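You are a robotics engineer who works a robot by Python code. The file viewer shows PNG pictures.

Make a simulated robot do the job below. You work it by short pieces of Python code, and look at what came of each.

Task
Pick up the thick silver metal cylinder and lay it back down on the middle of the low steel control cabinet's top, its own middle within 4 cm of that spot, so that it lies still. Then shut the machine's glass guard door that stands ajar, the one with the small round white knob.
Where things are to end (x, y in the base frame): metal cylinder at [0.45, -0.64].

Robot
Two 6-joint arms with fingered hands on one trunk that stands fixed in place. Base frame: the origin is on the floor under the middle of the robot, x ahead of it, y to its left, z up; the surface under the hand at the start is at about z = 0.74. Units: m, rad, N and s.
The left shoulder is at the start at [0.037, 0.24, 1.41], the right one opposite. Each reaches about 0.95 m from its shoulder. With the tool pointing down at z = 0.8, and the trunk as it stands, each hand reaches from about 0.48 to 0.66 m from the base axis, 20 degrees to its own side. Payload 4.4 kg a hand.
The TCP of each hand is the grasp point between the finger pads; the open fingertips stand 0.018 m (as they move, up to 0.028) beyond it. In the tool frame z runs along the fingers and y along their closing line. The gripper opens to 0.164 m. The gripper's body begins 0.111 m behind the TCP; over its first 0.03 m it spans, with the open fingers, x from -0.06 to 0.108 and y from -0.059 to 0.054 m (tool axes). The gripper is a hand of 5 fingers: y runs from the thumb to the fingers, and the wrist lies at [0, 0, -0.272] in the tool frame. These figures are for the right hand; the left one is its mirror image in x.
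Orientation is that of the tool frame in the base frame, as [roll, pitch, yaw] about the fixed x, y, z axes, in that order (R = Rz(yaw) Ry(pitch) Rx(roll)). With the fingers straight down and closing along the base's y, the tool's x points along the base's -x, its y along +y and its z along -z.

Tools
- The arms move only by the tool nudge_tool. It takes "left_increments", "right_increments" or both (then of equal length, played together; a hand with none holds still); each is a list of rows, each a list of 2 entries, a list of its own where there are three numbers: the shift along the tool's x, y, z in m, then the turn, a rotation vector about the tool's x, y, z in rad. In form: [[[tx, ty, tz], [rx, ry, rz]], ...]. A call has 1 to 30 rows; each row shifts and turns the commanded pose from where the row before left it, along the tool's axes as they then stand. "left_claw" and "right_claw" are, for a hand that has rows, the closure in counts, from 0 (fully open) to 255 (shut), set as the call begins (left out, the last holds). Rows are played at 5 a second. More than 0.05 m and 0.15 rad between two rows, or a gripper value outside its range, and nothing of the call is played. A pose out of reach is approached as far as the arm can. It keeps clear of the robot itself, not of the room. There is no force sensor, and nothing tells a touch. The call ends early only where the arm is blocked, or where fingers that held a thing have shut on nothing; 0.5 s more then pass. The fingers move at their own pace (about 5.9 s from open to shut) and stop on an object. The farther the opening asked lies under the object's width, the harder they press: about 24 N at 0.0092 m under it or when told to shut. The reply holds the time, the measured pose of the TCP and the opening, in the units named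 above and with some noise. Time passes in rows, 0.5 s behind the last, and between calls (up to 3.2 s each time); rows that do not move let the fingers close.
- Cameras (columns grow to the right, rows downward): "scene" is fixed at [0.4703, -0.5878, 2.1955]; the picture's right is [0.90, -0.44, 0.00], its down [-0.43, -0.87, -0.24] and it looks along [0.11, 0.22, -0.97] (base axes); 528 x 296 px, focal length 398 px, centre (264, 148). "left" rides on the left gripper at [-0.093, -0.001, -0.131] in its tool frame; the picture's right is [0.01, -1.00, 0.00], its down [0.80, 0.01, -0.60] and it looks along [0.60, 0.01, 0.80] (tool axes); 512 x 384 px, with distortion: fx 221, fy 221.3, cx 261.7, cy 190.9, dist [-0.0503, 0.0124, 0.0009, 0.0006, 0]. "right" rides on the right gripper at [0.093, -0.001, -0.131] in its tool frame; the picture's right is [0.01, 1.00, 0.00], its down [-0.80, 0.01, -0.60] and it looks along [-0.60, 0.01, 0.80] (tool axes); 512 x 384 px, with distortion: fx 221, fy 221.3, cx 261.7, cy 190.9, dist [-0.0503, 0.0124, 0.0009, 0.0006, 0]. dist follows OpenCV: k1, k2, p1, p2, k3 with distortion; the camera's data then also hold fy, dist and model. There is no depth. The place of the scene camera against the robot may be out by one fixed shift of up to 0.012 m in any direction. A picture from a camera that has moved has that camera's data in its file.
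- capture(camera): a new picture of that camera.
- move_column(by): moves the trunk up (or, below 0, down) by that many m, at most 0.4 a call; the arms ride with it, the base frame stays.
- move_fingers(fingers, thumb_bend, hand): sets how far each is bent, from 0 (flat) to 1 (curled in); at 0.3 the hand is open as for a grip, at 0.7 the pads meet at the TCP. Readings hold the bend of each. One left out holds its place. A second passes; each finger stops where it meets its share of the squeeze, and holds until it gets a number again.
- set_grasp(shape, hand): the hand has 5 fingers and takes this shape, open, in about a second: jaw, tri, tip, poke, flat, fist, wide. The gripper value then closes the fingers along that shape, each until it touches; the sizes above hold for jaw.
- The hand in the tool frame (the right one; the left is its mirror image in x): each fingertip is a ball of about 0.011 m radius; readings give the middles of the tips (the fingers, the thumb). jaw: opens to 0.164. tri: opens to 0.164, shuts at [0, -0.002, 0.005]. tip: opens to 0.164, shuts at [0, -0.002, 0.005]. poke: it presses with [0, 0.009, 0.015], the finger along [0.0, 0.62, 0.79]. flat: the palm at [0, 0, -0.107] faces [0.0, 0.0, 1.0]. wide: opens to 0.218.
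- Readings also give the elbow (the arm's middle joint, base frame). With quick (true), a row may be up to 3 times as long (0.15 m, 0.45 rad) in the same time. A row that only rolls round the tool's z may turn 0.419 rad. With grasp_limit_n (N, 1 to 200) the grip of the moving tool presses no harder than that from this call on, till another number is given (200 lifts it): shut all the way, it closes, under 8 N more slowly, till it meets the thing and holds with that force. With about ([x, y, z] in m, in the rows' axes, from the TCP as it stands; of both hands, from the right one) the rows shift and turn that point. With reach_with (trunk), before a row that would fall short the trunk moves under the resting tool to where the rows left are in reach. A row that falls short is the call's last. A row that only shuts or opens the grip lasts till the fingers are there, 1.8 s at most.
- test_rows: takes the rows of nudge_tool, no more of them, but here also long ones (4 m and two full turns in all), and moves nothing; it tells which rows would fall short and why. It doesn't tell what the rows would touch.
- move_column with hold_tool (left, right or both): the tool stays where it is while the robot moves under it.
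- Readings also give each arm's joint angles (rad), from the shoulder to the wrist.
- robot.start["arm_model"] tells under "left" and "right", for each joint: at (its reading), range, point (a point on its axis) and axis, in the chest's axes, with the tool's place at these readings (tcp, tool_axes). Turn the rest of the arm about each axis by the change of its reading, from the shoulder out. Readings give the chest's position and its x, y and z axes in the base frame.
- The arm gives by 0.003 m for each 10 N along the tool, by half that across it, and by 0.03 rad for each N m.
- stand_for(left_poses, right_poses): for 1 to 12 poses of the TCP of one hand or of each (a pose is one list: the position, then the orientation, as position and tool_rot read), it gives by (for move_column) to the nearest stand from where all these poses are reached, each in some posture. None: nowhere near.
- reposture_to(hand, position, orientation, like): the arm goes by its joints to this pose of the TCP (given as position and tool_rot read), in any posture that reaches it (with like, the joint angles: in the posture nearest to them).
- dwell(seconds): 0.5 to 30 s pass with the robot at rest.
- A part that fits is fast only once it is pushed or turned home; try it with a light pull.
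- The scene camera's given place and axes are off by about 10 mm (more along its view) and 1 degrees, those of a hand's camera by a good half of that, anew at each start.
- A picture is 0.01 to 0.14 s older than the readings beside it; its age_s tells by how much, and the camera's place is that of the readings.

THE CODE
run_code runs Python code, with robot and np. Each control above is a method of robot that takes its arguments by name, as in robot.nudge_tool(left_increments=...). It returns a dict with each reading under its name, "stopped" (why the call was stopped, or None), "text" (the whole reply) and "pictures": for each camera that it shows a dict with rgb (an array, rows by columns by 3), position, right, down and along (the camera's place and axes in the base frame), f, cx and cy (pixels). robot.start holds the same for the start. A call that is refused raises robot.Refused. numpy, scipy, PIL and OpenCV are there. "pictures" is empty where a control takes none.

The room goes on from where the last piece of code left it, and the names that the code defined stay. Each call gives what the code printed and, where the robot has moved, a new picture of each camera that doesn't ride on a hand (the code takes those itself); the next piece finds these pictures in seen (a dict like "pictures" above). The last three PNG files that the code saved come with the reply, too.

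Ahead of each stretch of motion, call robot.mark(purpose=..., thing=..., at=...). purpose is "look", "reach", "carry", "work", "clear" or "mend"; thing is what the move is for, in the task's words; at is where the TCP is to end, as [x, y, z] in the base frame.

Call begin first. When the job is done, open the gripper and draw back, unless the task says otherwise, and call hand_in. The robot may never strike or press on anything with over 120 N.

Request:
begin()

```text
The code runs in /workdir/runs/start0.
t: 0.0
left_position: [0.6545, 0.2417, 0.9986]
left_tool_rot: [3.14, -0.003, 3.142]
left_opening: 0.164
left_shape: jaw
left_bend: [0.3, 0.3]
left_fingertips: [[-0.0428, 0.0937, 0.0055], [-0.0132, 0.0926, 0.0059], [0.0131, 0.0932, 0.0059], [0.0427, 0.0934, 0.0056], [-0.0005, -0.0974, 0.0034]]
left_joint angles: [0.873, 0.234, 0.0, 1.019, 0.269, -1.861, 1.703]
left_elbow: [0.3239, 0.2751, 1.2098]
right_position: [0.4107, -0.5405, 1.2277]
right_tool_rot: [3.141, 0.001, -3.141]
right_opening: 0.1637
right_shape: jaw
right_bend: [0.3, 0.3]
right_fingertips: [[0.0428, 0.0931, 0.0065], [0.0139, 0.0929, 0.0068], [-0.0142, 0.0934, 0.007], [-0.043, 0.093, 0.0072], [0.0001, -0.0965, 0.0044]]
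right_joint angles: [-0.363, 2.307, 0.0, 1.691, -0.853, 1.136, 1.555]
right_elbow: [0.0958, -0.5098, 1.6214]
trunk travel left (down, up): [-0.654, 0.087]
chest position: [0.0102, -0.0027, 1.4011]
chest axes: [[1.0, -0.0002, -0.0079], [0.0002, 1.0, 0.0021], [0.0079, -0.0021, 1.0]]
at 0 s; pictures: scene
```

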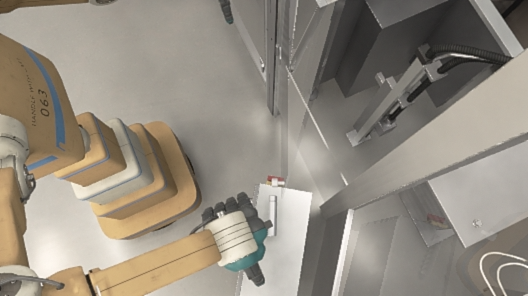

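```python
from PIL import Image
import cv2
print(robot.start.keys())
print(robot.start['arm_model'])
def save(p,name,s=2):
    im=Image.fromarray(p['rgb']); im=im.resize((im.width*s,im.height*s),Image.LANCZOS); im.save(name)
P0={}
for c in ['scene','left','right']:
    r=robot.capture(camera=c)
    p=r['pictures'][c]; P0[c]=p
    print(c,{k:v for k,v in p.items() if k!='rgb'})
    save(p,c+'0.png',3 if c=='scene' else 2)
```

```text
dict_keys(['stopped', 'text', 't', 'left_position', 'left_tool_rot', 'left_opening', 'left_shape', 'left_bend', 'left_fingertips', 'left_joint angles', 'left_elbow', 'right_position', 'right_tool_rot', 'right_opening', 'right_shape', 'right_bend', 'right_fingertips', 'right_joint angles', 'right_elbow', 'trunk travel left (down, up)', 'chest position', 'chest axes', 'pictures', 'arm_model'])
{'left': {'at': [0.87214, 0.23405, 0.0, 1.02014, 0.26913, -1.8607, 1.70379], 'range': [[-1.15192, 2.96706], [-0.40143, 2.56563], [0.0, 0.0], [0.03491, 2.51327], [-2.86234, 2.86234], [-2.00713, 2.00713], [-3.00197, 3.00197]], 'point': [[0.0112, 0.1733, 0.0008], [0.0275, 0.2431, 0.008], [0.1089, 0.2564, -0.0586], [0.3187, 0.2805, -0.1914], [0.4274, 0.2743, -0.1886], [0.6374, 0.2463, -0.1224], [0.6381, 0.2461, -0.1774]], 'axis': [[0.0018, -0.956, -0.2935], [0.6386, -0.2248, 0.736], [0.0, 0.0, 0.0], [-0.0489, -0.9663, -0.2527], [-0.9461, 0.1259, -0.2985], [-0.1323, -0.9912, 0.0012], [-0.013, 0.0029, 0.9999]], 'slides': [False, False, False, False, False, False, False], 'tcp': [0.6409, 0.2455, -0.3943], 'tool_axes': [[-0.9999, -0.0003, -0.013], [-0.0002, 1.0, -0.0029], [0.013, -0.0029, -0.9999]]}, 'right': {'at': [-0.36233, 2.30802, 0.0, 1.69105, -0.85329, 1.13569, 1.55561], 'range': [[-1.15192, 2.96706], [-0.40143, 2.56563], [0.0, 0.0], [0.03491, 2.51327], [-2.86234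, 2.86234], [-2.00713, 2.00713], [-3.00197, 3.00197]], 'point': [[0.0112, -0.1675, 0.0015], [0.0037, -0.2391, 0.0029], [0.0192, -0.3183, 0.0717], [0.0842, -0.5065, 0.222], [0.1875, -0.5313, 0.198], [0.3901, -0.5347, 0.1074], [0.391, -0.5349, 0.0524]], 'axis': [[-0.0019, -0.9547, 0.2975], [-0.9372, 0.1054, 0.3325], [0.0, 0.0, 0.0], [0.3168, 0.6563, 0.6847], [0.9129, -0.015, -0.408], [0.0144, 0.9999, -0.0047], [0.0148, -0.0049, -0.9999]], 'slides': [False, False, False, False, False, False, False], 'tcp': [0.3942, -0.536, -0.1645], 'tool_axes': [[-0.9999, -0.0008, -0.0148], [-0.0007, 1.0, -0.0049], [0.0148, -0.0049, -0.9999]]}}
scene {'position': array([ 0.4703, -0.5878,  2.1955]), 'right': array([ 0.8972, -0.4415,  0.    ]), 'down': array([-0.4282, -0.8701, -0.2441]), 'along': array([ 0.1078,  0.219 , -0.9698]), 'f': 398.4, 'cx': 264.0, 'cy': 148.0, 'age_s': 0.098}
left {'position': array([0.7465, 0.241 , 1.1284]), 'right': array([-0.0118, -0.9999, -0.001 ]), 'down': array([-0.8003,  0.0088,  0.5995]), 'along': array([-0.5995,  0.0078, -0.8004]), 'f': 221.0, 'cx': 261.7, 'cy': 190.9, 'fy': 221.3, 'dist': array([-0.0503,  0.0124,  0.0009,  0.0006,  0.    ]), 'model': 'radial', 'age_s': 0.028}
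right {'position': array([ 0.3161, -0.5436,  1.3593]), 'right': array([-1.310e-02,  9.999e-01, -1.000e-04]), 'down': array([0.8012, 0.0106, 0.5984]), 'along': array([ 0.5983,  0.0078, -0.8013]), 'f': 221.0, 'cx': 261.7, 'cy': 190.9, 'fy': 221.3, 'dist': array([-0.0503,  0.0124,  0.0009,  0.0006,  0.    ]), 'model': 'radial', 'age_s': 0.029}
at 0 s; pictures: scene0.png, left0.png, right0.png
```

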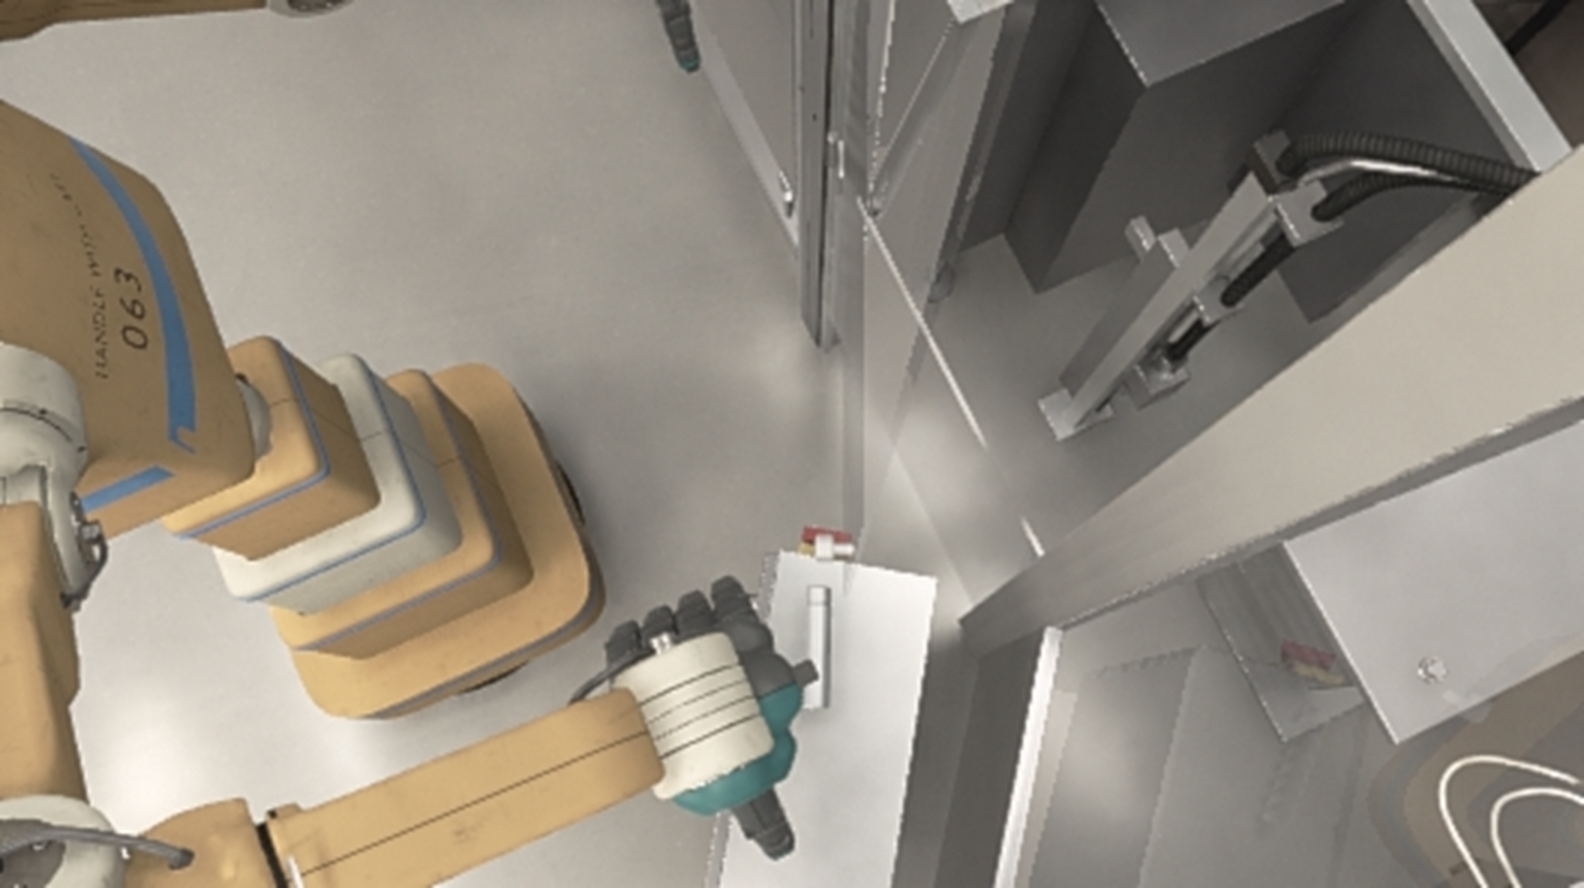

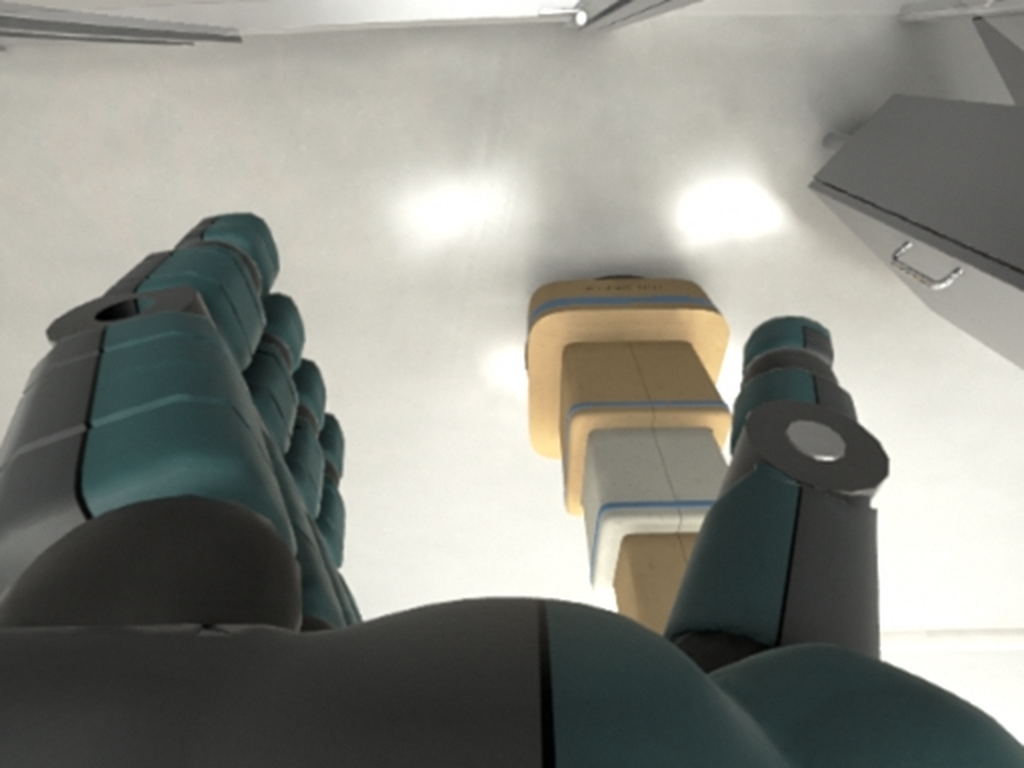

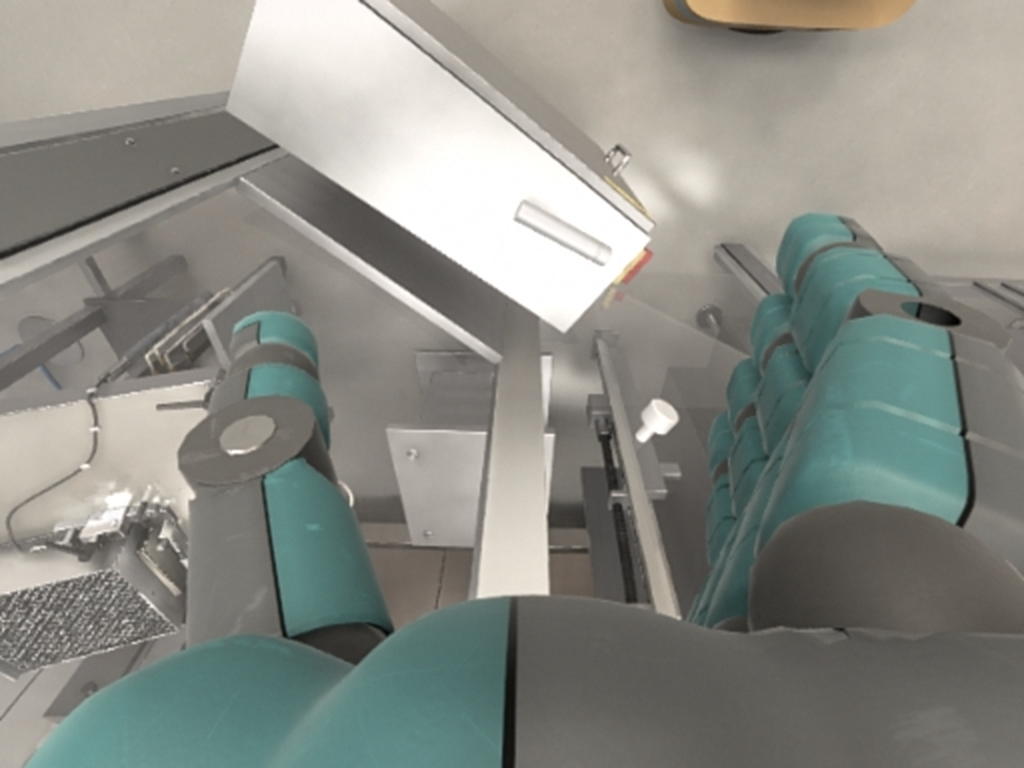

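```python
def crop(p,box,name,s=8):
    im=Image.fromarray(p['rgb']).crop(box); im=im.resize((im.width*s,im.height*s),Image.BICUBIC); im.save(name)
crop(P0['scene'],(230,150,350,260),'a.png',9)
crop(P0['right'],(230,60,370,240),'b.png',6)
crop(P0['scene'],(240,0,400,210),'c.png',5)
def ray(p,u,v):
    if 'dist' in p:
        K=np.array([[p['f'],0,p['cx']],[0,p['fy'],p['cy']],[0,0,1.]])
        x,y=cv2.undistortPoints(np.array([[[u,v]]],float),K,np.array(p['dist'],float))[0,0]
    else:
        x,y=(u-p['cx'])/p['f'],(v-p['cy'])/p['f']
    d=np.array(p['right'])*x+np.array(p['down'])*y+np.array(p['along'])
    return np.array(p['position']),d/np.linalg.norm(d)
def onz(p,u,v,z):
    o,d=ray(p,u,v); return o+d*(z-o[2])/d[2]
def tri(*obs):
    A=np.zeros((3,3));b=np.zeros(3);rs=[]
    for p,u,v in obs:
        o,d=ray(p,u,v);M=np.eye(3)-np.outer(d,d);A+=M;b+=M@o;rs.append((o,M))
    x=np.linalg.solve(A,b)
    return x,[float(np.linalg.norm(M@(x-o))) for o,M in rs]
def proj(p,X):
    d=np.array(X)-np.array(p['position']);z=d@p['along'];x=d@p['right']/z;y=d@p['down']/z
    if 'dist' in p:
        k1,k2,p1,p2,k3=p['dist'];r2=x*x+y*y;k=1+k1*r2+k2*r2*r2
        x,y=x*k+2*p1*x*y+p2*(r2+2*x*x),y*k+p1*(r2+2*y*y)+2*p2*x*y
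        return np.array([p['f']*x+p['cx'],p['fy']*y+p['cy']])
    return np.array([p['f']*x+p['cx'],p['f']*y+p['cy']])
np.set_printoptions(precision=4,suppress=True)
```

```text
at 0 s; pictures: a.png, b.png, c.png
```

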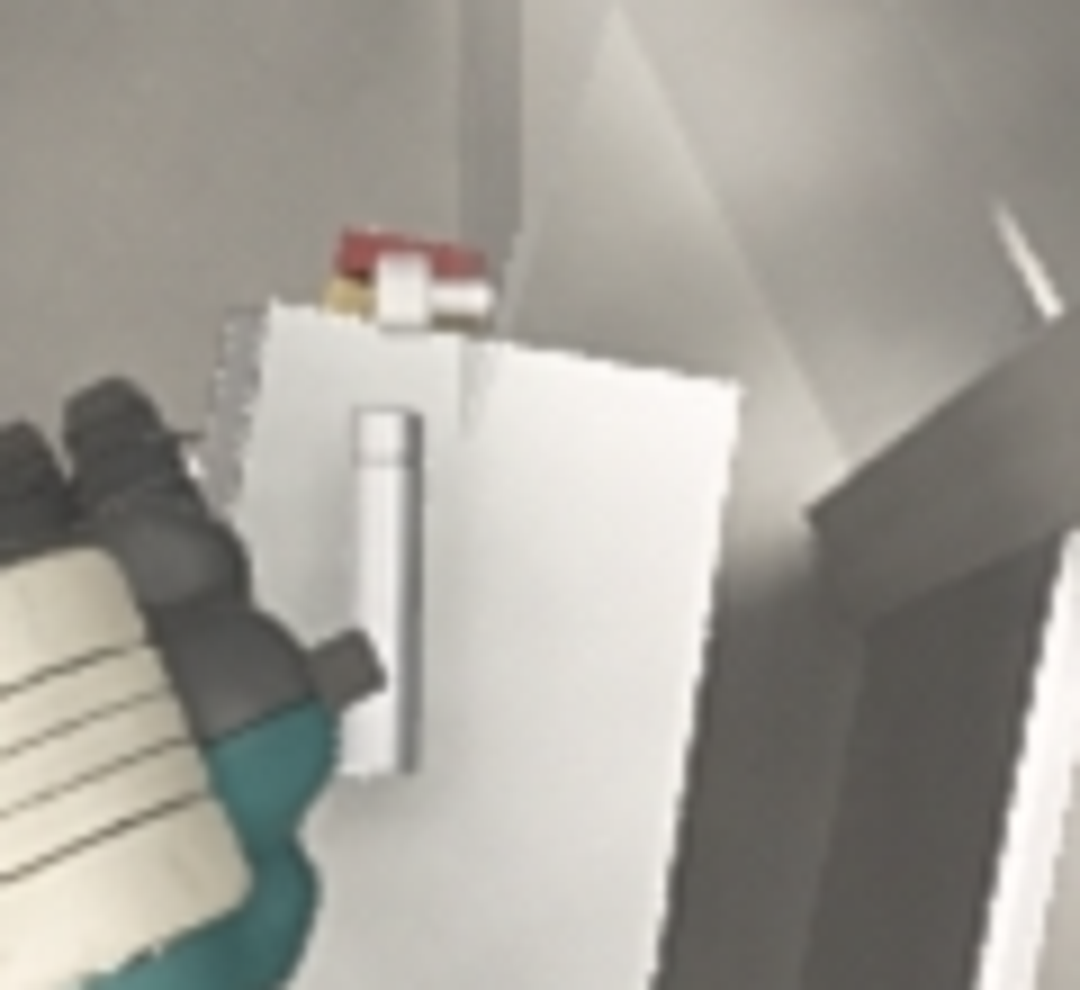

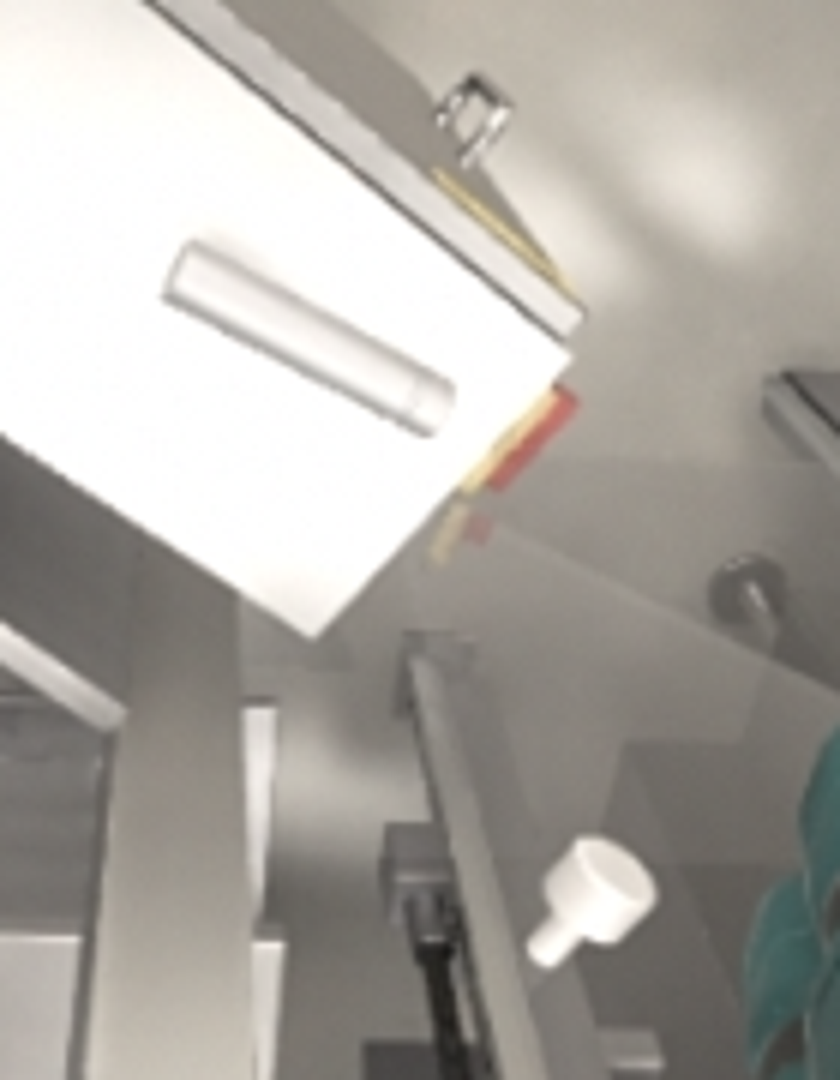

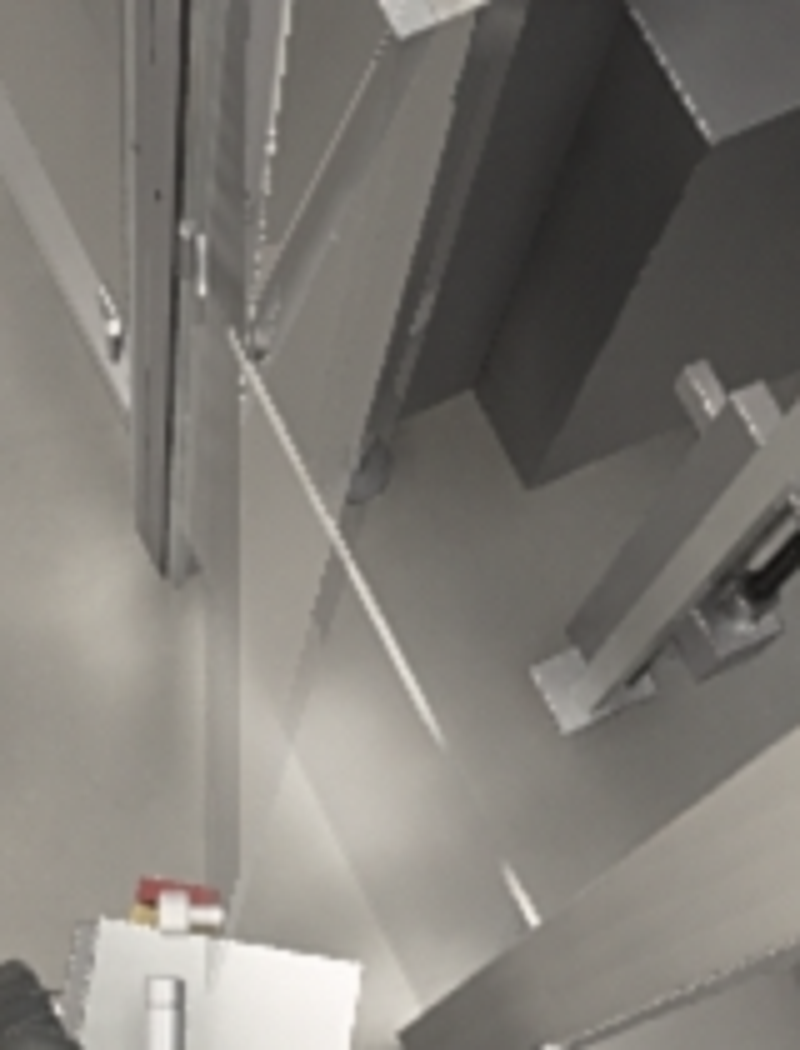

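```python
S=P0['scene'];Rr=P0['right'];L=P0['left']
def sa(x,y): return (S,230+x/9-0.5,150+y/9-0.5)
def rb(x,y): return (Rr,230+x/6-0.5,60+y/6-0.5)
def sc(x,y): return (S,240+x/5-0.5,y/5-0.5)
for n,a,b in [('corner far right',sa(742,383),rb(314,640)),('corner far left',sa(273,298),rb(572,352)),
 ('cyl cap end',sa(388,408),rb(443,410)),('cyl other end',sa(382,775),rb(178,270)),
 ('knob face',sa(377,290),rb(615,872)),('knob stem base',sa(493,297),rb(541,955)),('knob head',sa(403,291),rb(600,892)),
 ('red',sa(343,230),rb(578,400))]:
    print(n,tri(a,b), onz(*a,0.74),onz(*b,0.74))
for uv in [(227,108),(256,0),(360,0)]:
    print(onz(Rr,uv[0]/2,uv[1]/2,0.74))
```

```text
corner far right (array([ 0.7305, -0.4719,  0.6513]), [0.008036130505820126, 0.008036130505820136]) [ 0.7162 -0.4861  0.74  ] [ 0.678  -0.4738  0.74  ]
corner far left (array([ 0.5608, -0.3426,  0.6317]), [0.013054526022692794, 0.01305452602269281]) [ 0.5602 -0.3704  0.74  ] [ 0.5196 -0.3624  0.74  ]
cyl cap end (array([ 0.5864, -0.4117,  0.648 ]), [0.01040339804181091, 0.010403398041811139]) [ 0.5823 -0.4316  0.74  ] [ 0.5491 -0.42    0.74  ]
cyl other end (array([ 0.5196, -0.554 ,  0.6116]), [0.004644561882905288, 0.004644561882905365]) [ 0.5151 -0.561   0.74  ] [ 0.4851 -0.5484  0.74  ]
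knob face (array([ 0.5685, -0.4237,  1.0629]), [0.0076674264965789956, 0.007667426496578826]) [ 0.5999 -0.3862  0.74  ] [ 0.839  -0.2776  0.74  ]
knob stem base (array([ 0.6008, -0.4412,  1.064 ]), [0.008508516558193825, 0.008508516558193832]) [ 0.6412 -0.4098  0.74  ] [ 0.9095 -0.3113  0.74  ]
knob head (array([ 0.5757, -0.4274,  1.0636]), [0.008073602840842683, 0.008073602840842487]) [ 0.6093 -0.3913  0.74  ] [ 0.8554 -0.2836  0.74  ]
red (array([ 0.6059, -0.3206,  0.5838]), [0.013908797859149086, 0.01390879785914916]) [ 0.5985 -0.3577  0.74  ] [ 0.5428 -0.3554  0.74  ]
[ 0.3641 -0.907   0.74  ]
[ 0.2616 -0.837   0.74  ]
[ 0.2622 -0.7226  0.74  ]
at 0 s; pictures: none, as the robot has not moved
```

```python
from scipy.spatial.transform import Rotation as Rot
from PIL import ImageDraw
def RT(r,h='right'): return Rot.from_euler('xyz',r[h+'_tool_rot']).as_matrix(), np.array(r[h+'_position'])
def overlay(p,pts,box,name,s=8,lines=[]):
    im=Image.fromarray(p['rgb']).crop(box); im=im.resize((im.width*s,im.height*s),Image.BICUBIC)
    d=ImageDraw.Draw(im)
    f=lambda X:tuple((proj(p,X)+0.5-np.array(box[:2]))*s)
    for X in pts:
        u,v=f(X); d.ellipse([u-3,v-3,u+3,v+3],fill='red')
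    for a,b in lines:
        q=[f(np.array(a)*(1-t)+np.array(b)*t) for t in np.linspace(0,1,20)]
        d.line(q,fill='blue',width=1)
    im.save(name)
st=robot.start
R,T=RT(st); tips=[T+R@np.array(t) for t in st['right_fingertips']]
extra=[T+R@np.array(t) for t in [[0,0,-0.272],[0,0,-0.217],[-0.06,0,-0.12],[0,0,0]]]
Rl,Tl=RT(st,'left'); tl=[Tl+Rl@np.array(t) for t in st['left_fingertips']]
overlay(S,tips+extra,(170,175,300,296),'a.png',8)
overlay(S,tl,(190,0,270,50),'b.png',10)
overlay(Rr,tips,(0,0,512,384),'c.png',2)
print([proj(S,t) for t in tips],proj(S,tl[4]))
```

```text
[array([200.4361, 213.8995]), array([211.3614, 208.6712]), array([221.789 , 203.3614]), array([232.5612, 198.2913]), array([250.3195, 279.5553])] [217.3323  22.6303]
at 0 s; pictures: a.png, b.png, c.png
```

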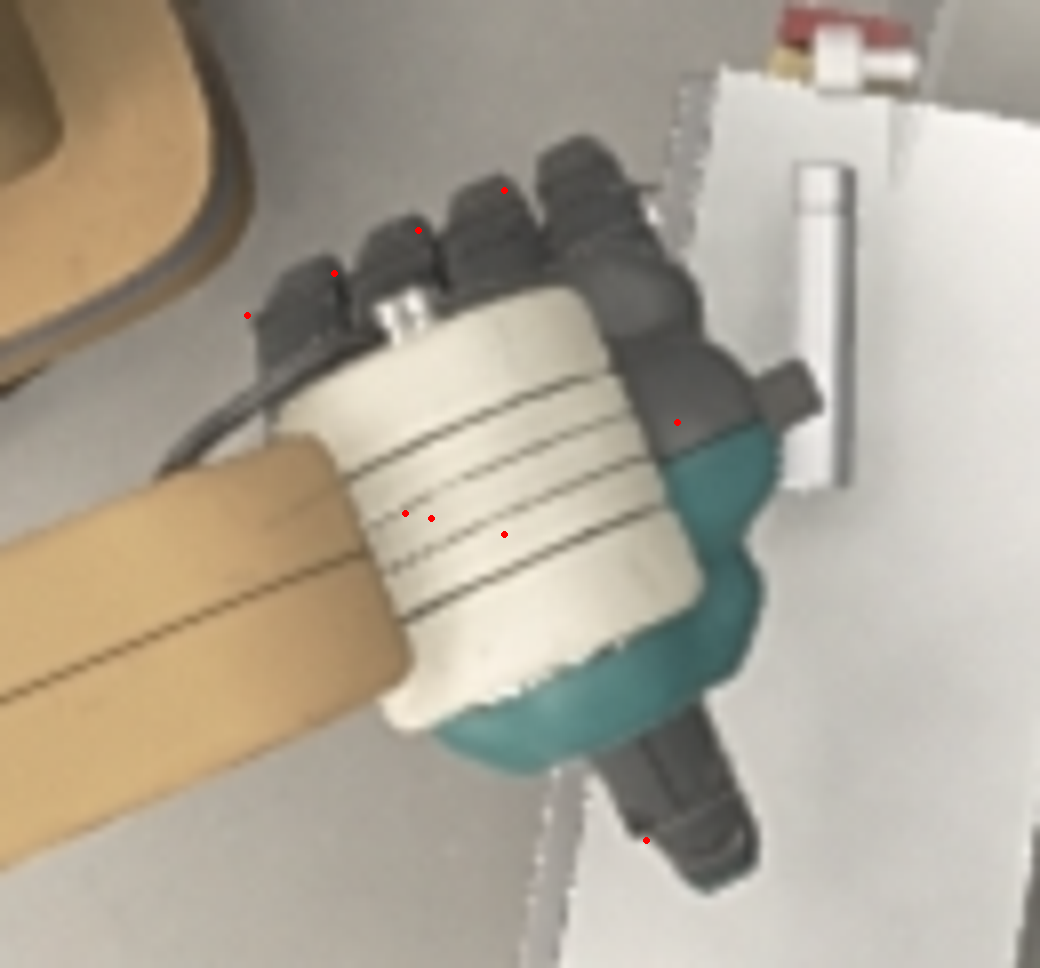

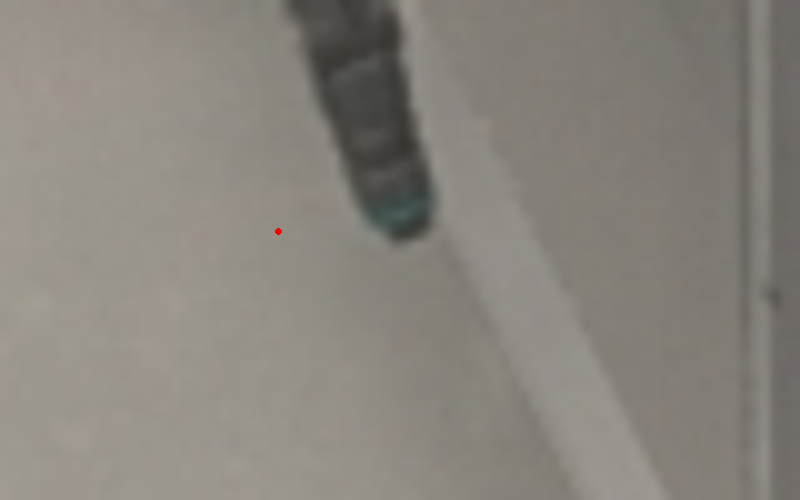

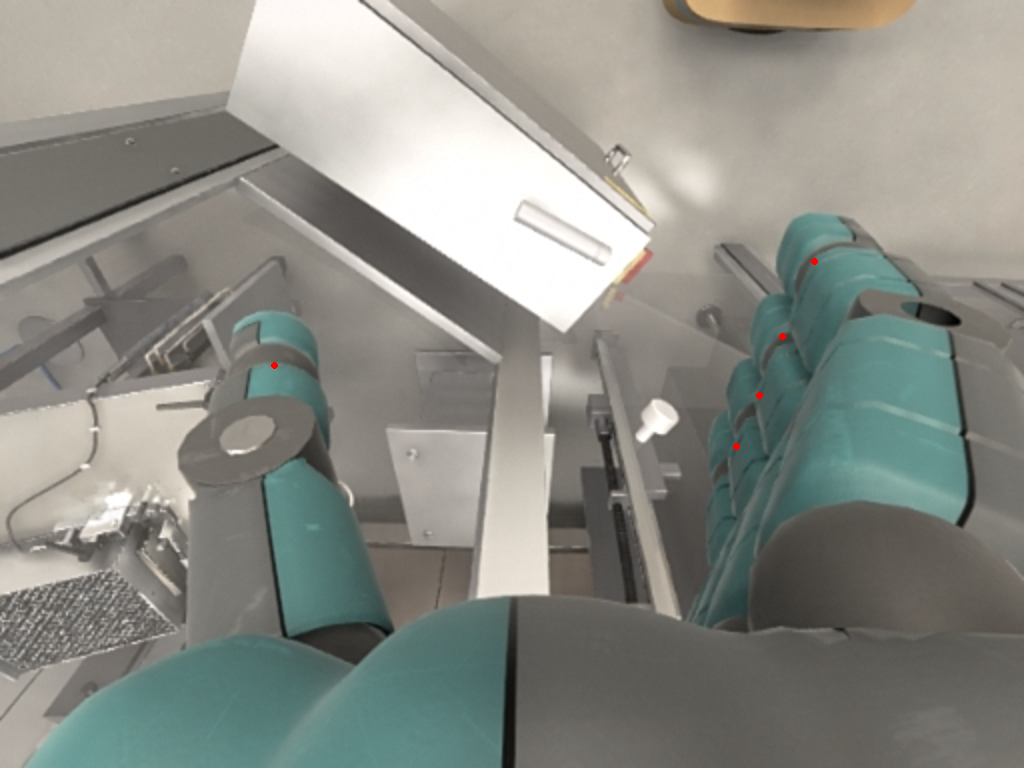

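```python
from scipy.optimize import least_squares
def adj(p,x):
    # x: rotvec and shift in the camera's own axes
    C=np.array([p['right'],p['down'],p['along']]).T
    C2=C@Rot.from_rotvec(x[:3]).as_matrix()
    q=dict(p); q['right'],q['down'],q['along']=C2.T; q['position']=np.array(p['position'])+C@x[3:6]
    return q
def s8(x,y): return np.array([170+x/8-.5,175+y/8-.5])
known=[(tips[3],s8(579,172)),(tips[2],s8(494,213)),(tips[1],s8(409,253)),(tips[0],s8(322,293)),(tips[4],s8(716,846)),(tl[4],np.array([190+39.7-.5,20.3-.5]))]
pts={'cFR':[sa(742,383),rb(314,640)],'cFL':[sa(273,298),rb(572,352)],'cap':[sa(388,410),rb(441,408)],'end':[sa(382,775),rb(178,270)],
 'kface':[sa(377,290),rb(615,872)],'kbase':[sa(493,297),rb(541,955)]}
def bundle(pts,known,extra=None):
    names=list(pts)
    x0=np.r_[np.zeros(12),np.concatenate([tri(*pts[n])[0] for n in names])]
    def res(x):
        r=[x[:3]/0.015,x[3:6]/0.01,x[6:9]/0.007,x[9:12]/0.004]
        Sa=adj(S,x[:6])
        for X,uv in known: r.append((proj(Sa,X)-uv)/1.0)
        P={n:x[12+3*i:15+3*i] for i,n in enumerate(names)}
        for n in names:
            for p,u,v in pts[n]:
                q=adj(p,x[6:12]) if 'dist' in p else Sa
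                r.append((proj(q,P[n])-[u,v])/0.5)
        if extra: r.append(np.array(extra(P)))
        return np.concatenate(r)
    s=least_squares(res,x0)
    cov=np.linalg.inv(s.jac.T@s.jac); sd=np.sqrt(np.diag(cov))
    print('cost',s.cost,'cams',s.x[:12])
    for i,n in enumerate(names): print(n,s.x[12+3*i:15+3*i],sd[12+3*i:15+3*i])
    return s.x[:6],s.x[6:12],{n:s.x[12+3*i:15+3*i] for i,n in enumerate(names)}
xs,xr,PP=bundle(pts,known,lambda P:[(P['cFR'][2]-P['cFL'][2])/.001,(P['cap'][2]-P['end'][2])/.001,(P['cap'][2]-P['cFL'][2]-0.014)/.002])
Sa=adj(S,xs);Ra=adj(Rr,xr)
for z in [0.74,0.8,0.85]:
    print(z,'sill',onz(Sa,*sc(232,330)[1:],z),onz(Sa,*sc(535,925)[1:],z),'door bottom',onz(Sa,*sa(465,440)[1:],z),onz(Sa,*sc(205,600)[1:],z))
print('floor post',onz(Sa,*sc(165,580)[1:],0),onz(Sa,*sc(135,530)[1:],0),onz(Sa,*sc(398,1035)[1:],0))
for z in [0.9,1.0]: print('hinge',onz(Sa,*sc(201,265)[1:],z))
crop(Rr,(250,100,400,320),'a.png',5)
a=Rr['rgb'].astype(float); a=np.clip((a-90)*2.6,0,255).astype(np.uint8)
crop({'rgb':a},(250,100,512,320),'b.png',5)
a=S['rgb'].astype(float); a=np.clip((a-90)*2.2,0,255).astype(np.uint8)
crop({'rgb':a},(240,0,400,210),'c.png',5)
```

```text
cost 5.672709498831323 cams [-0.0008 -0.0225 -0.0146 -0.0039  0.0039  0.0104 -0.0004 -0.0003 -0.0003
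  0.0008 -0.     -0.0001]
cFR [ 0.6872 -0.4708  0.723 ] [0.0055 0.003  0.0153]
cFL [ 0.5263 -0.3567  0.7229] [0.0037 0.0039 0.0154]
cap [ 0.5497 -0.4199  0.7368] [0.004  0.0032 0.0155]
end [ 0.4861 -0.5484  0.7368] [0.0036 0.0028 0.0155]
kface [ 0.5426 -0.4273  1.0911] [0.0021 0.002  0.007 ]
kbase [ 0.5733 -0.4425  1.0911] [0.0023 0.0019 0.007 ]
0.74 sill [0.8161 0.0189 0.74  ] [ 0.8095 -0.5003  0.74  ] door bottom [ 0.5726 -0.4446  0.74  ] [ 0.7002 -0.1732  0.74  ]
0.8 sill [ 0.8016 -0.0062  0.8   ] [ 0.7953 -0.5039  0.8   ] door bottom [ 0.5681 -0.4505  0.8   ] [ 0.6905 -0.1904  0.8   ]
0.85 sill [ 0.7895 -0.0272  0.85  ] [ 0.7834 -0.5069  0.85  ] door bottom [ 0.5645 -0.4555  0.85  ] [ 0.6824 -0.2048  0.85  ]
floor post [0.7889 0.0805 0.    ] [0.7837 0.1507 0.    ] [ 0.7945 -0.4991  0.    ]
hinge [0.7794 0.0062 0.9   ]
hinge [ 0.755 -0.04   1.   ]
at 0 s; pictures: a.png, b.png, c.png
```

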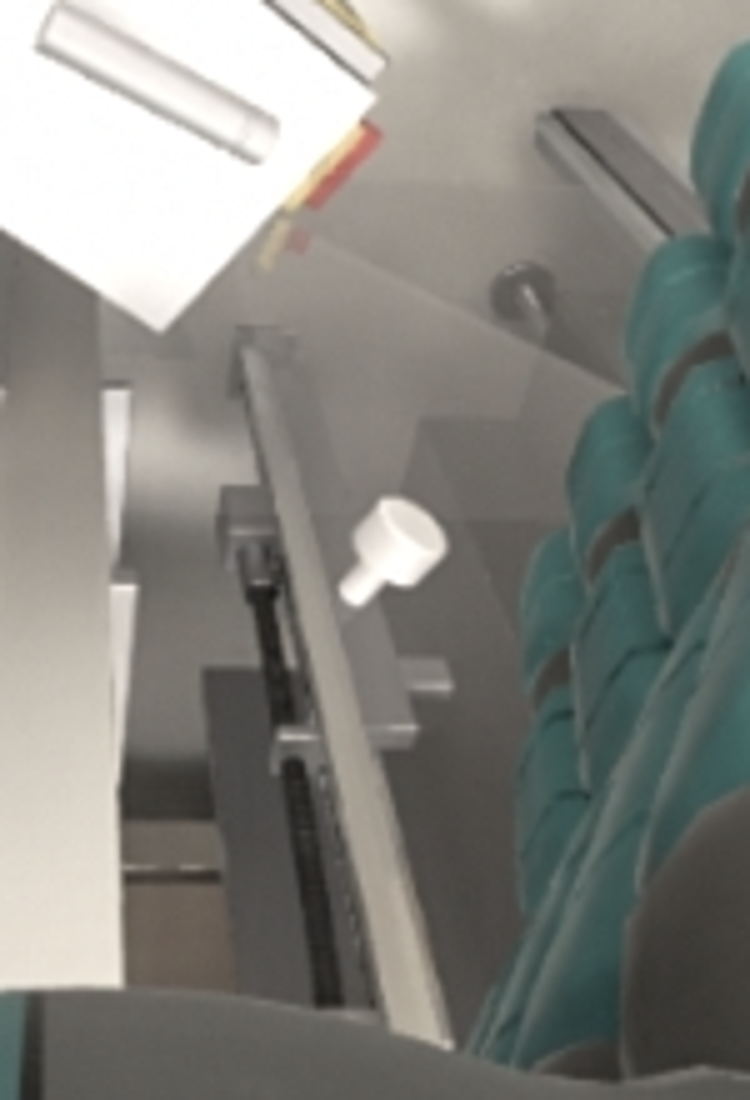

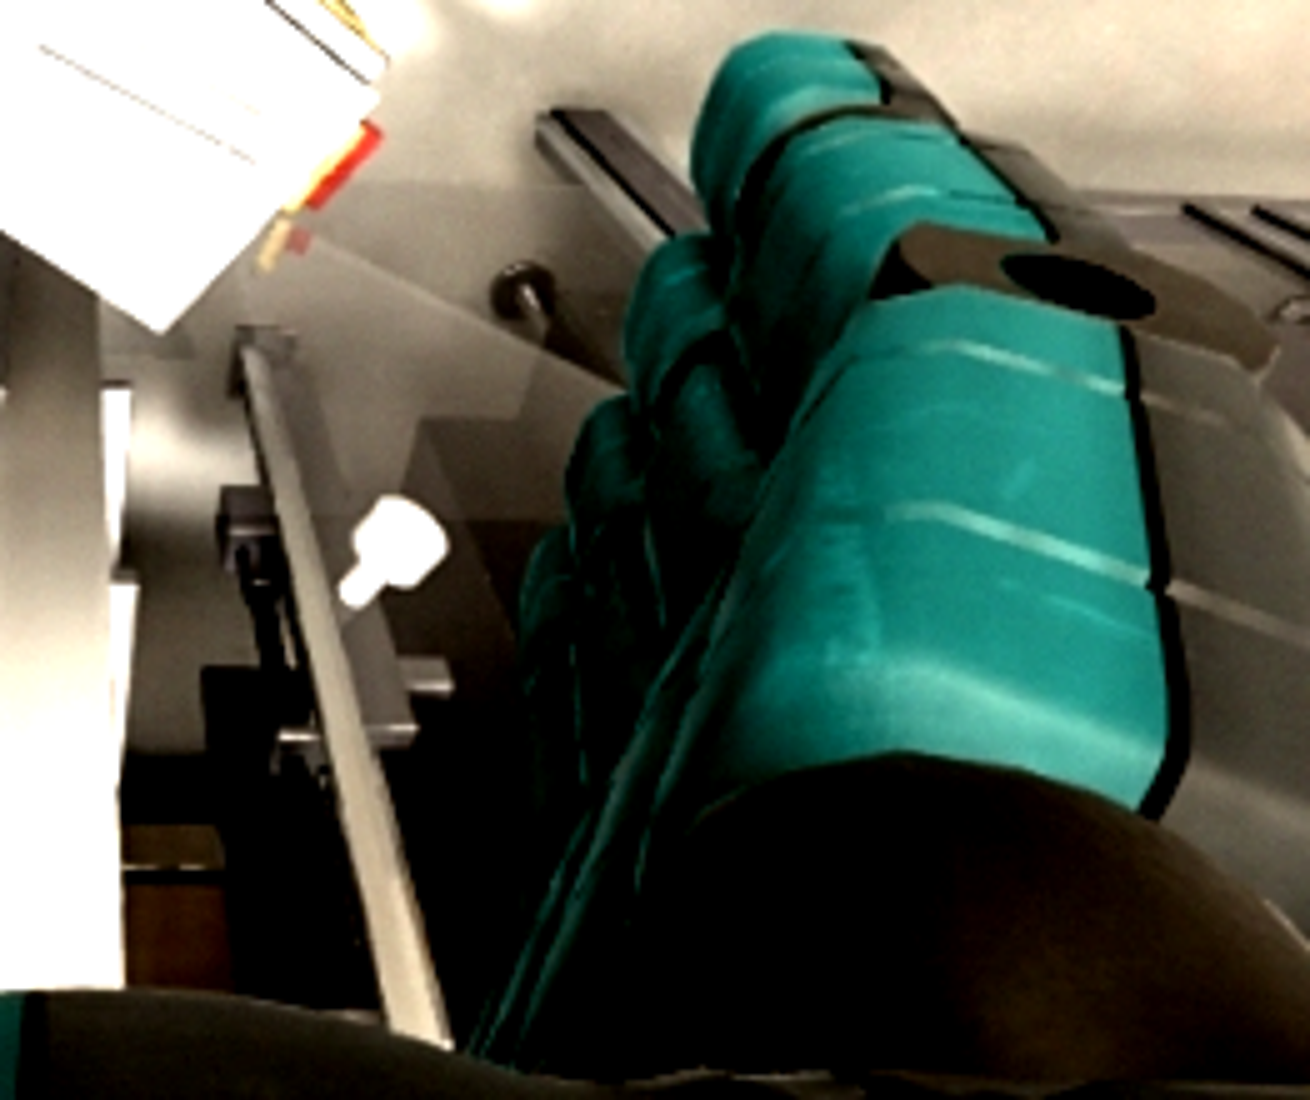

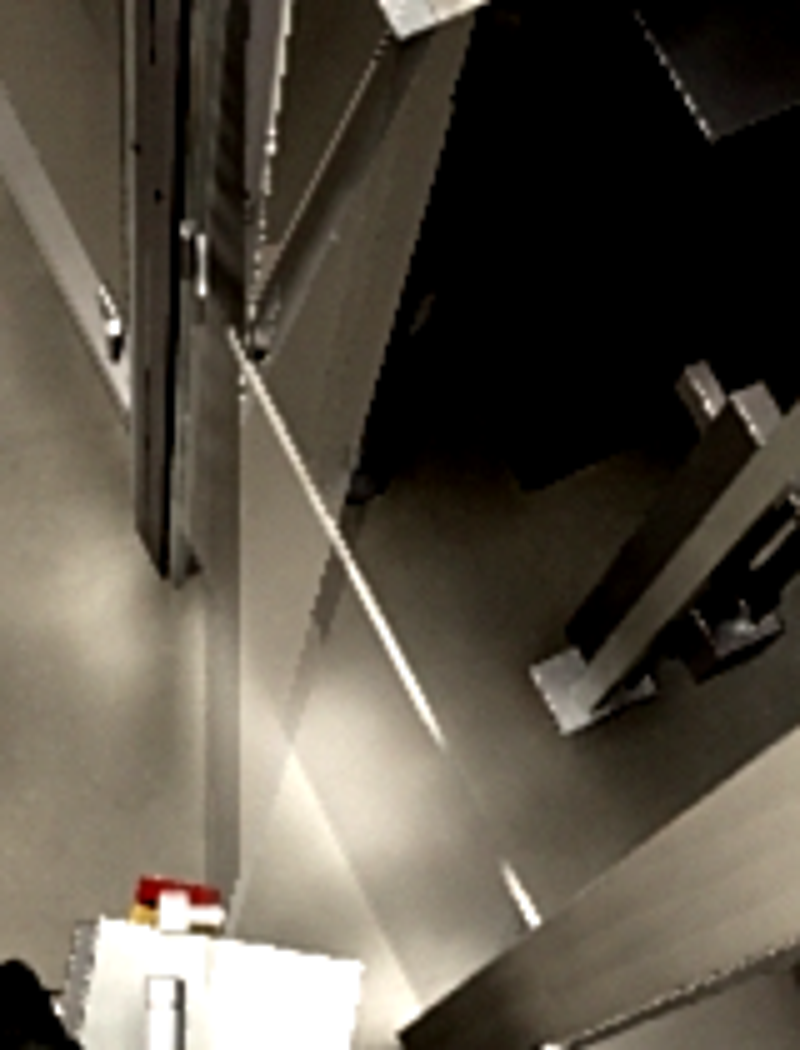

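```python
for tz in [-0.12,-0.15,-0.18]:
    print(tz,[np.round((R.T@(onz(Sa,*s8(*q),T[2]-tz)-T))[:2],3).tolist() for q in [(700,310),(745,365),(800,362),(822,405),(780,440),(748,545),(763,610),(745,670),(700,695),(520,772)]])
print('wrist',[np.round((R.T@(onz(Sa,*s8(*q),T[2]+0.272)-T))[:2],3).tolist() for q in [(570,290),(702,590),(400,730),(270,410)]])
cmd={'R':Rot.from_euler('xyz',[np.pi,0,np.pi]).as_matrix(),'T':np.array(st['right_position'])}
def rows_from(poses,R0=None,T0=None):
    R0=cmd['R'] if R0 is None else R0; T0=cmd['T'] if T0 is None else T0
    rows=[]
    for R1,T1 in poses:
        rows.append([(R0.T@(T1-T0)).tolist(),Rot.from_matrix(R0.T@R1).as_rotvec().tolist()]); R0,T0=R1,T1
    return rows
def path(R1,T1,n,via=[],R0=None,T0=None,ease=True):
    R0=cmd['R'] if R0 is None else R0; T0=cmd['T'] if T0 is None else T0
    rv=Rot.from_matrix(R0.T@R1).as_rotvec(); out=[]
    for i in range(1,n+1):
        t=i/n; s=(0.35*t+0.65*(3*t*t-2*t**3)) if ease else t
        c=[np.array(T0)]+[np.array(v,float) for v in via]+[np.array(T1,float)]
        while len(c)>1: c=[a*(1-s)+b*s for a,b in zip(c[:-1],c[1:])]
        out.append((R0@Rot.from_rotvec(rv*s).as_matrix(),c[0]))
    return out
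def show(r):
    print('t',r['t'],'stopped',r['stopped'])
    for k in ['right_position','right_tool_rot','right_opening','right_bend','right_fingertips','right_joint angles','right_elbow','chest position','left_position']: print(k,r[k])
    Rm,Tm=RT(r); print('meas-cmd',Tm-cmd['T'],Rot.from_matrix(Rm@cmd['R'].T).as_rotvec())
def go(poses,**kw):
    global last
    r=robot.nudge_tool(right_increments=rows_from(poses),**kw); last=r
    cmd['R'],cmd['T']=poses[-1]; show(r); return r
def down(yaw): return Rot.from_euler('z',yaw).as_matrix()@Rot.from_euler('xyz',[np.pi,0,np.pi]).as_matrix()
C=(PP['cap']+PP['end'])/2; ax=PP['cap']-PP['end']; ax[2]=0; ax/=np.linalg.norm(ax); yaw=np.arctan2(ax[1],ax[0]); print(C,ax,np.degrees(yaw))
Rg=down(yaw); G=C-0.025*ax; G[2]=0.755
Pre=C-0.085*ax; Pre[2]=0.86
p1=path(Rg,Pre,14,via=[[0.43,-0.59,1.02]])
print(robot.test_rows(right_increments=rows_from(p1+[(Rg,G),(Rg,G+[0,0,-0.02])]))['text'])
```

```text
-0.12 [[-0.058, 0.03], [-0.063, 0.012], [-0.076, 0.006], [-0.077, -0.006], [-0.063, -0.009], [-0.044, -0.03], [-0.041, -0.046], [-0.031, -0.057], [-0.018, -0.058], [0.031, -0.056]]
-0.15 [[-0.058, 0.027], [-0.063, 0.01], [-0.076, 0.004], [-0.076, -0.007], [-0.063, -0.011], [-0.045, -0.03], [-0.042, -0.046], [-0.032, -0.057], [-0.019, -0.058], [0.028, -0.055]]
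-0.18 [[-0.058, 0.024], [-0.063, 0.008], [-0.075, 0.003], [-0.075, -0.009], [-0.063, -0.012], [-0.045, -0.031], [-0.042, -0.046], [-0.033, -0.056], [-0.021, -0.057], [0.025, -0.055]]
wrist [[-0.035, 0.031], [-0.034, -0.037], [0.034, -0.036], [0.033, 0.036]]
[ 0.5179 -0.4842  0.7368] [0.4434 0.8963 0.    ] 63.680362989910435
right hand would fall short: row 6, 7, 8, 9, 10, 11, 12, 13, 14, 15, 16 (row 6: joint 2 at its end (1 is at the shoulder); short by 0.036 m and 0.105 rad; another posture of the arm reaches the last pose; with reach_with the robot looks for a place from which the rows are in reach)
right fingertips at the last pose, as now bent (base frame): [[0.402, -0.504, 0.73], [0.414, -0.478, 0.73], [0.427, -0.453, 0.73], [0.44, -0.427, 0.73], [0.59, -0.549, 0.734]]
at 0 s; pictures: scene
```

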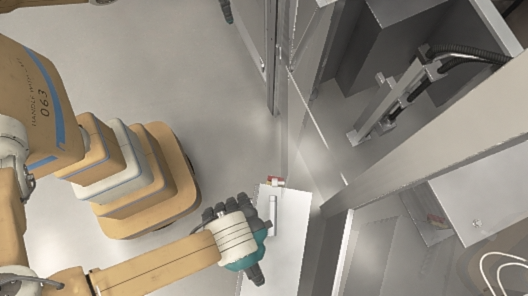

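```python
AM=st['arm_model']['right']
q0=np.array(AM['at']);rng=np.array(AM['range']);PT=np.array(AM['point']);AX=np.array(AM['axis'])
chT=np.array(st['chest position']);chR=np.array(st['chest axes']).T
def fk(q,dz=0):
    Rm=np.eye(3);t=np.zeros(3);P=[]
    for i in range(7):
        P.append(Rm@PT[i]+t)
        Ri=Rot.from_rotvec(AX[i]*(q[i]-q0[i])).as_matrix()
        t=Rm@(PT[i]-Ri@PT[i])+t;Rm=Rm@Ri
    o=chT+[0,0,dz]
    return chR@Rm@np.array(AM['tool_axes']).T, o+chR@(Rm@np.array(AM['tcp'])+t), np.array([o+chR@p for p in P])
print(fk(q0))
idx=[0,1,3,4,5,6]
def ik(Rt,Tt,qi,dz=0,lim=True):
    def f(x):
        q=np.zeros(7);q[idx]=x;Rm,Tm,_=fk(q,dz)
        return np.r_[Tm-Tt,0.3*Rot.from_matrix(Rm@Rt.T).as_rotvec()]
    if lim: s=least_squares(f,np.clip(np.array(qi)[idx],rng[idx,0]+1e-4,rng[idx,1]-1e-4),bounds=(rng[idx,0],rng[idx,1]),max_nfev=60)
    else: s=least_squares(f,np.array(qi)[idx],max_nfev=60)
    q=np.zeros(7);q[idx]=s.x;return q,np.linalg.norm(s.fun)
def allik(Rt,Tt,dz=0,n=25):
    rs=np.random.RandomState(0);out=[]
    for _ in range(n):
        q,e=ik(Rt,Tt,rs.uniform(rng[:,0],rng[:,1]),dz)
        if e<1e-3 and not any(np.abs(q-o).max()<.05 for o in out): out.append(q)
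    return out
for n,(a,b) in {'start':(cmd['R'],cmd['T']),'pre':(Rg,Pre),'grasp':(Rg,G),'place':(Rg,np.array([0.44,-0.66,0.755]))}.items():
    for q in allik(a,b): print(n,q,'elbow',fk(q)[2][3])
q=q0
for a,b in p1+[(Rg,G)]:
    q,e=ik(a,b,q,lim=False);print(b,q,round(e,4),fk(q)[2][3])
```

```text
(array([[-1.    , -0.0005,  0.0069],
       [-0.0006,  1.    , -0.0028],
       [-0.0069, -0.0028, -1.    ]]), array([ 0.403 , -0.5384,  1.2324]), array([[ 0.0214, -0.1702,  1.4022],
       [ 0.0139, -0.2418,  1.4035],
       [ 0.0299, -0.3212,  1.472 ],
       [ 0.0961, -0.5097,  1.6214],
       [ 0.1992, -0.5345,  1.5965],
       [ 0.401 , -0.5377,  1.5043],
       [ 0.4015, -0.5378,  1.4493]]))
start [ 0.3616  1.4753  0.      1.7059 -1.5983  1.9209  1.8253] elbow [ 0.1058 -0.588   1.3885]
start [-0.4415  2.3755  0.      1.6497  2.3791 -1.0908 -1.65  ] elbow [ 0.1136 -0.4955  1.6306]
start [ 0.3626  1.4739  0.      1.7056  1.542  -1.9219 -1.3161] elbow [ 0.1061 -0.5879  1.3881]
start [-0.4405  2.3746  0.      1.6501 -0.7635  1.0915  1.4921] elbow [ 0.1133 -0.4957  1.6305]
pre [ 0.3497  0.732   0.      1.0773 -2.4406  1.5301  0.2375] elbow [ 0.1672 -0.4694  1.1688]
pre [ 0.3503  0.7317  0.      1.0762  0.7005 -1.5296 -2.9044] elbow [ 0.1674 -0.4693  1.1688]
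grasp [ 0.4955  0.5276  0.      0.673  -2.6158  1.2595  0.1616] elbow [ 0.222  -0.403   1.1524]
grasp [ 0.4964  0.5275  0.      0.6711  0.5256 -1.2586 -2.9804] elbow [ 0.2223 -0.4029  1.1525]
[ 0.4121 -0.5438  1.2134] [-0.4912  2.39    0.      1.6443 -0.7405  1.0467  1.4309] 0.0 [ 0.1216 -0.4933  1.6291]
[ 0.4142 -0.5484  1.1923] [-0.5704  2.4186  0.      1.6321 -0.6952  0.9795  1.3333] 0.0 [ 0.1356 -0.4887  1.6266]
[ 0.4173 -0.5537  1.1658] [-0.6748  2.4625  0.      1.6108 -0.6192  0.8968  1.1984] 0.0 [ 0.1557 -0.4814  1.6219]
[ 0.4212 -0.559   1.1351] [-0.7981  2.5203  0.      1.5781 -0.5069  0.8095  1.0263] 0.0 [ 0.1811 -0.4717  1.6128]
[ 0.4259 -0.5638  1.1018] [-0.932   2.5883  0.      1.5328 -0.3581  0.7306  0.8208] 0.0 [ 0.2096 -0.4605  1.5976]
[ 0.4315 -0.5676  1.067 ] [-1.0683  2.6615  0.      1.4746 -0.182   0.6714  0.593 ] 0.0 [ 0.2381 -0.4488  1.5757]
[ 0.4377 -0.5702  1.0319] [-1.201   2.735   0.      1.4042  0.0025  0.637   0.3625] 0.0 [ 0.2637 -0.4373  1.548 ]
[ 0.4445 -0.5714  0.9977] [-1.3259  2.8052  0.      1.3231  0.1731  0.6257  0.1513] 0.0 [ 0.2843 -0.4267  1.5165]
[ 0.4517 -0.5712  0.9654] [-1.441   2.8695  0.      1.2334  0.314   0.6314 -0.025 ] 0.0 [ 0.2992 -0.4173  1.4835]
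[ 0.4588 -0.5698  0.9357] [-1.5452  2.9261  0.      1.1378  0.4196  0.6476 -0.1613] 0.0 [ 0.3085 -0.4094  1.4511]
[ 0.4657 -0.5675  0.9097] [-1.638   2.9741  0.      1.0401  0.4925  0.6692 -0.2598] 0.0 [ 0.3131 -0.4031  1.4208]
[ 0.4718 -0.5649  0.8879] [-1.7182  3.013   0.      0.9452  0.5388  0.6927 -0.3261] 0.0 [ 0.3139 -0.3984  1.3942]
[ 0.4768 -0.5623  0.8711] [-1.7834  3.0421  0.      0.8607  0.5652  0.7151 -0.3667] 0.0 [ 0.3124 -0.3952  1.3725]
[ 0.4802 -0.5604  0.86  ] [-1.8293  3.061   0.      0.7972  0.5781  0.7328 -0.388 ] 0.0 [ 0.3102 -0.3934  1.3574]
[ 0.5068 -0.5066  0.755 ] [-2.2376  3.2413  0.      0.1865  0.5694  0.8299 -0.1071] 0.0161 [ 0.2576 -0.3697  1.2275]
at 0 s; pictures: none, as the robot has not moved
```

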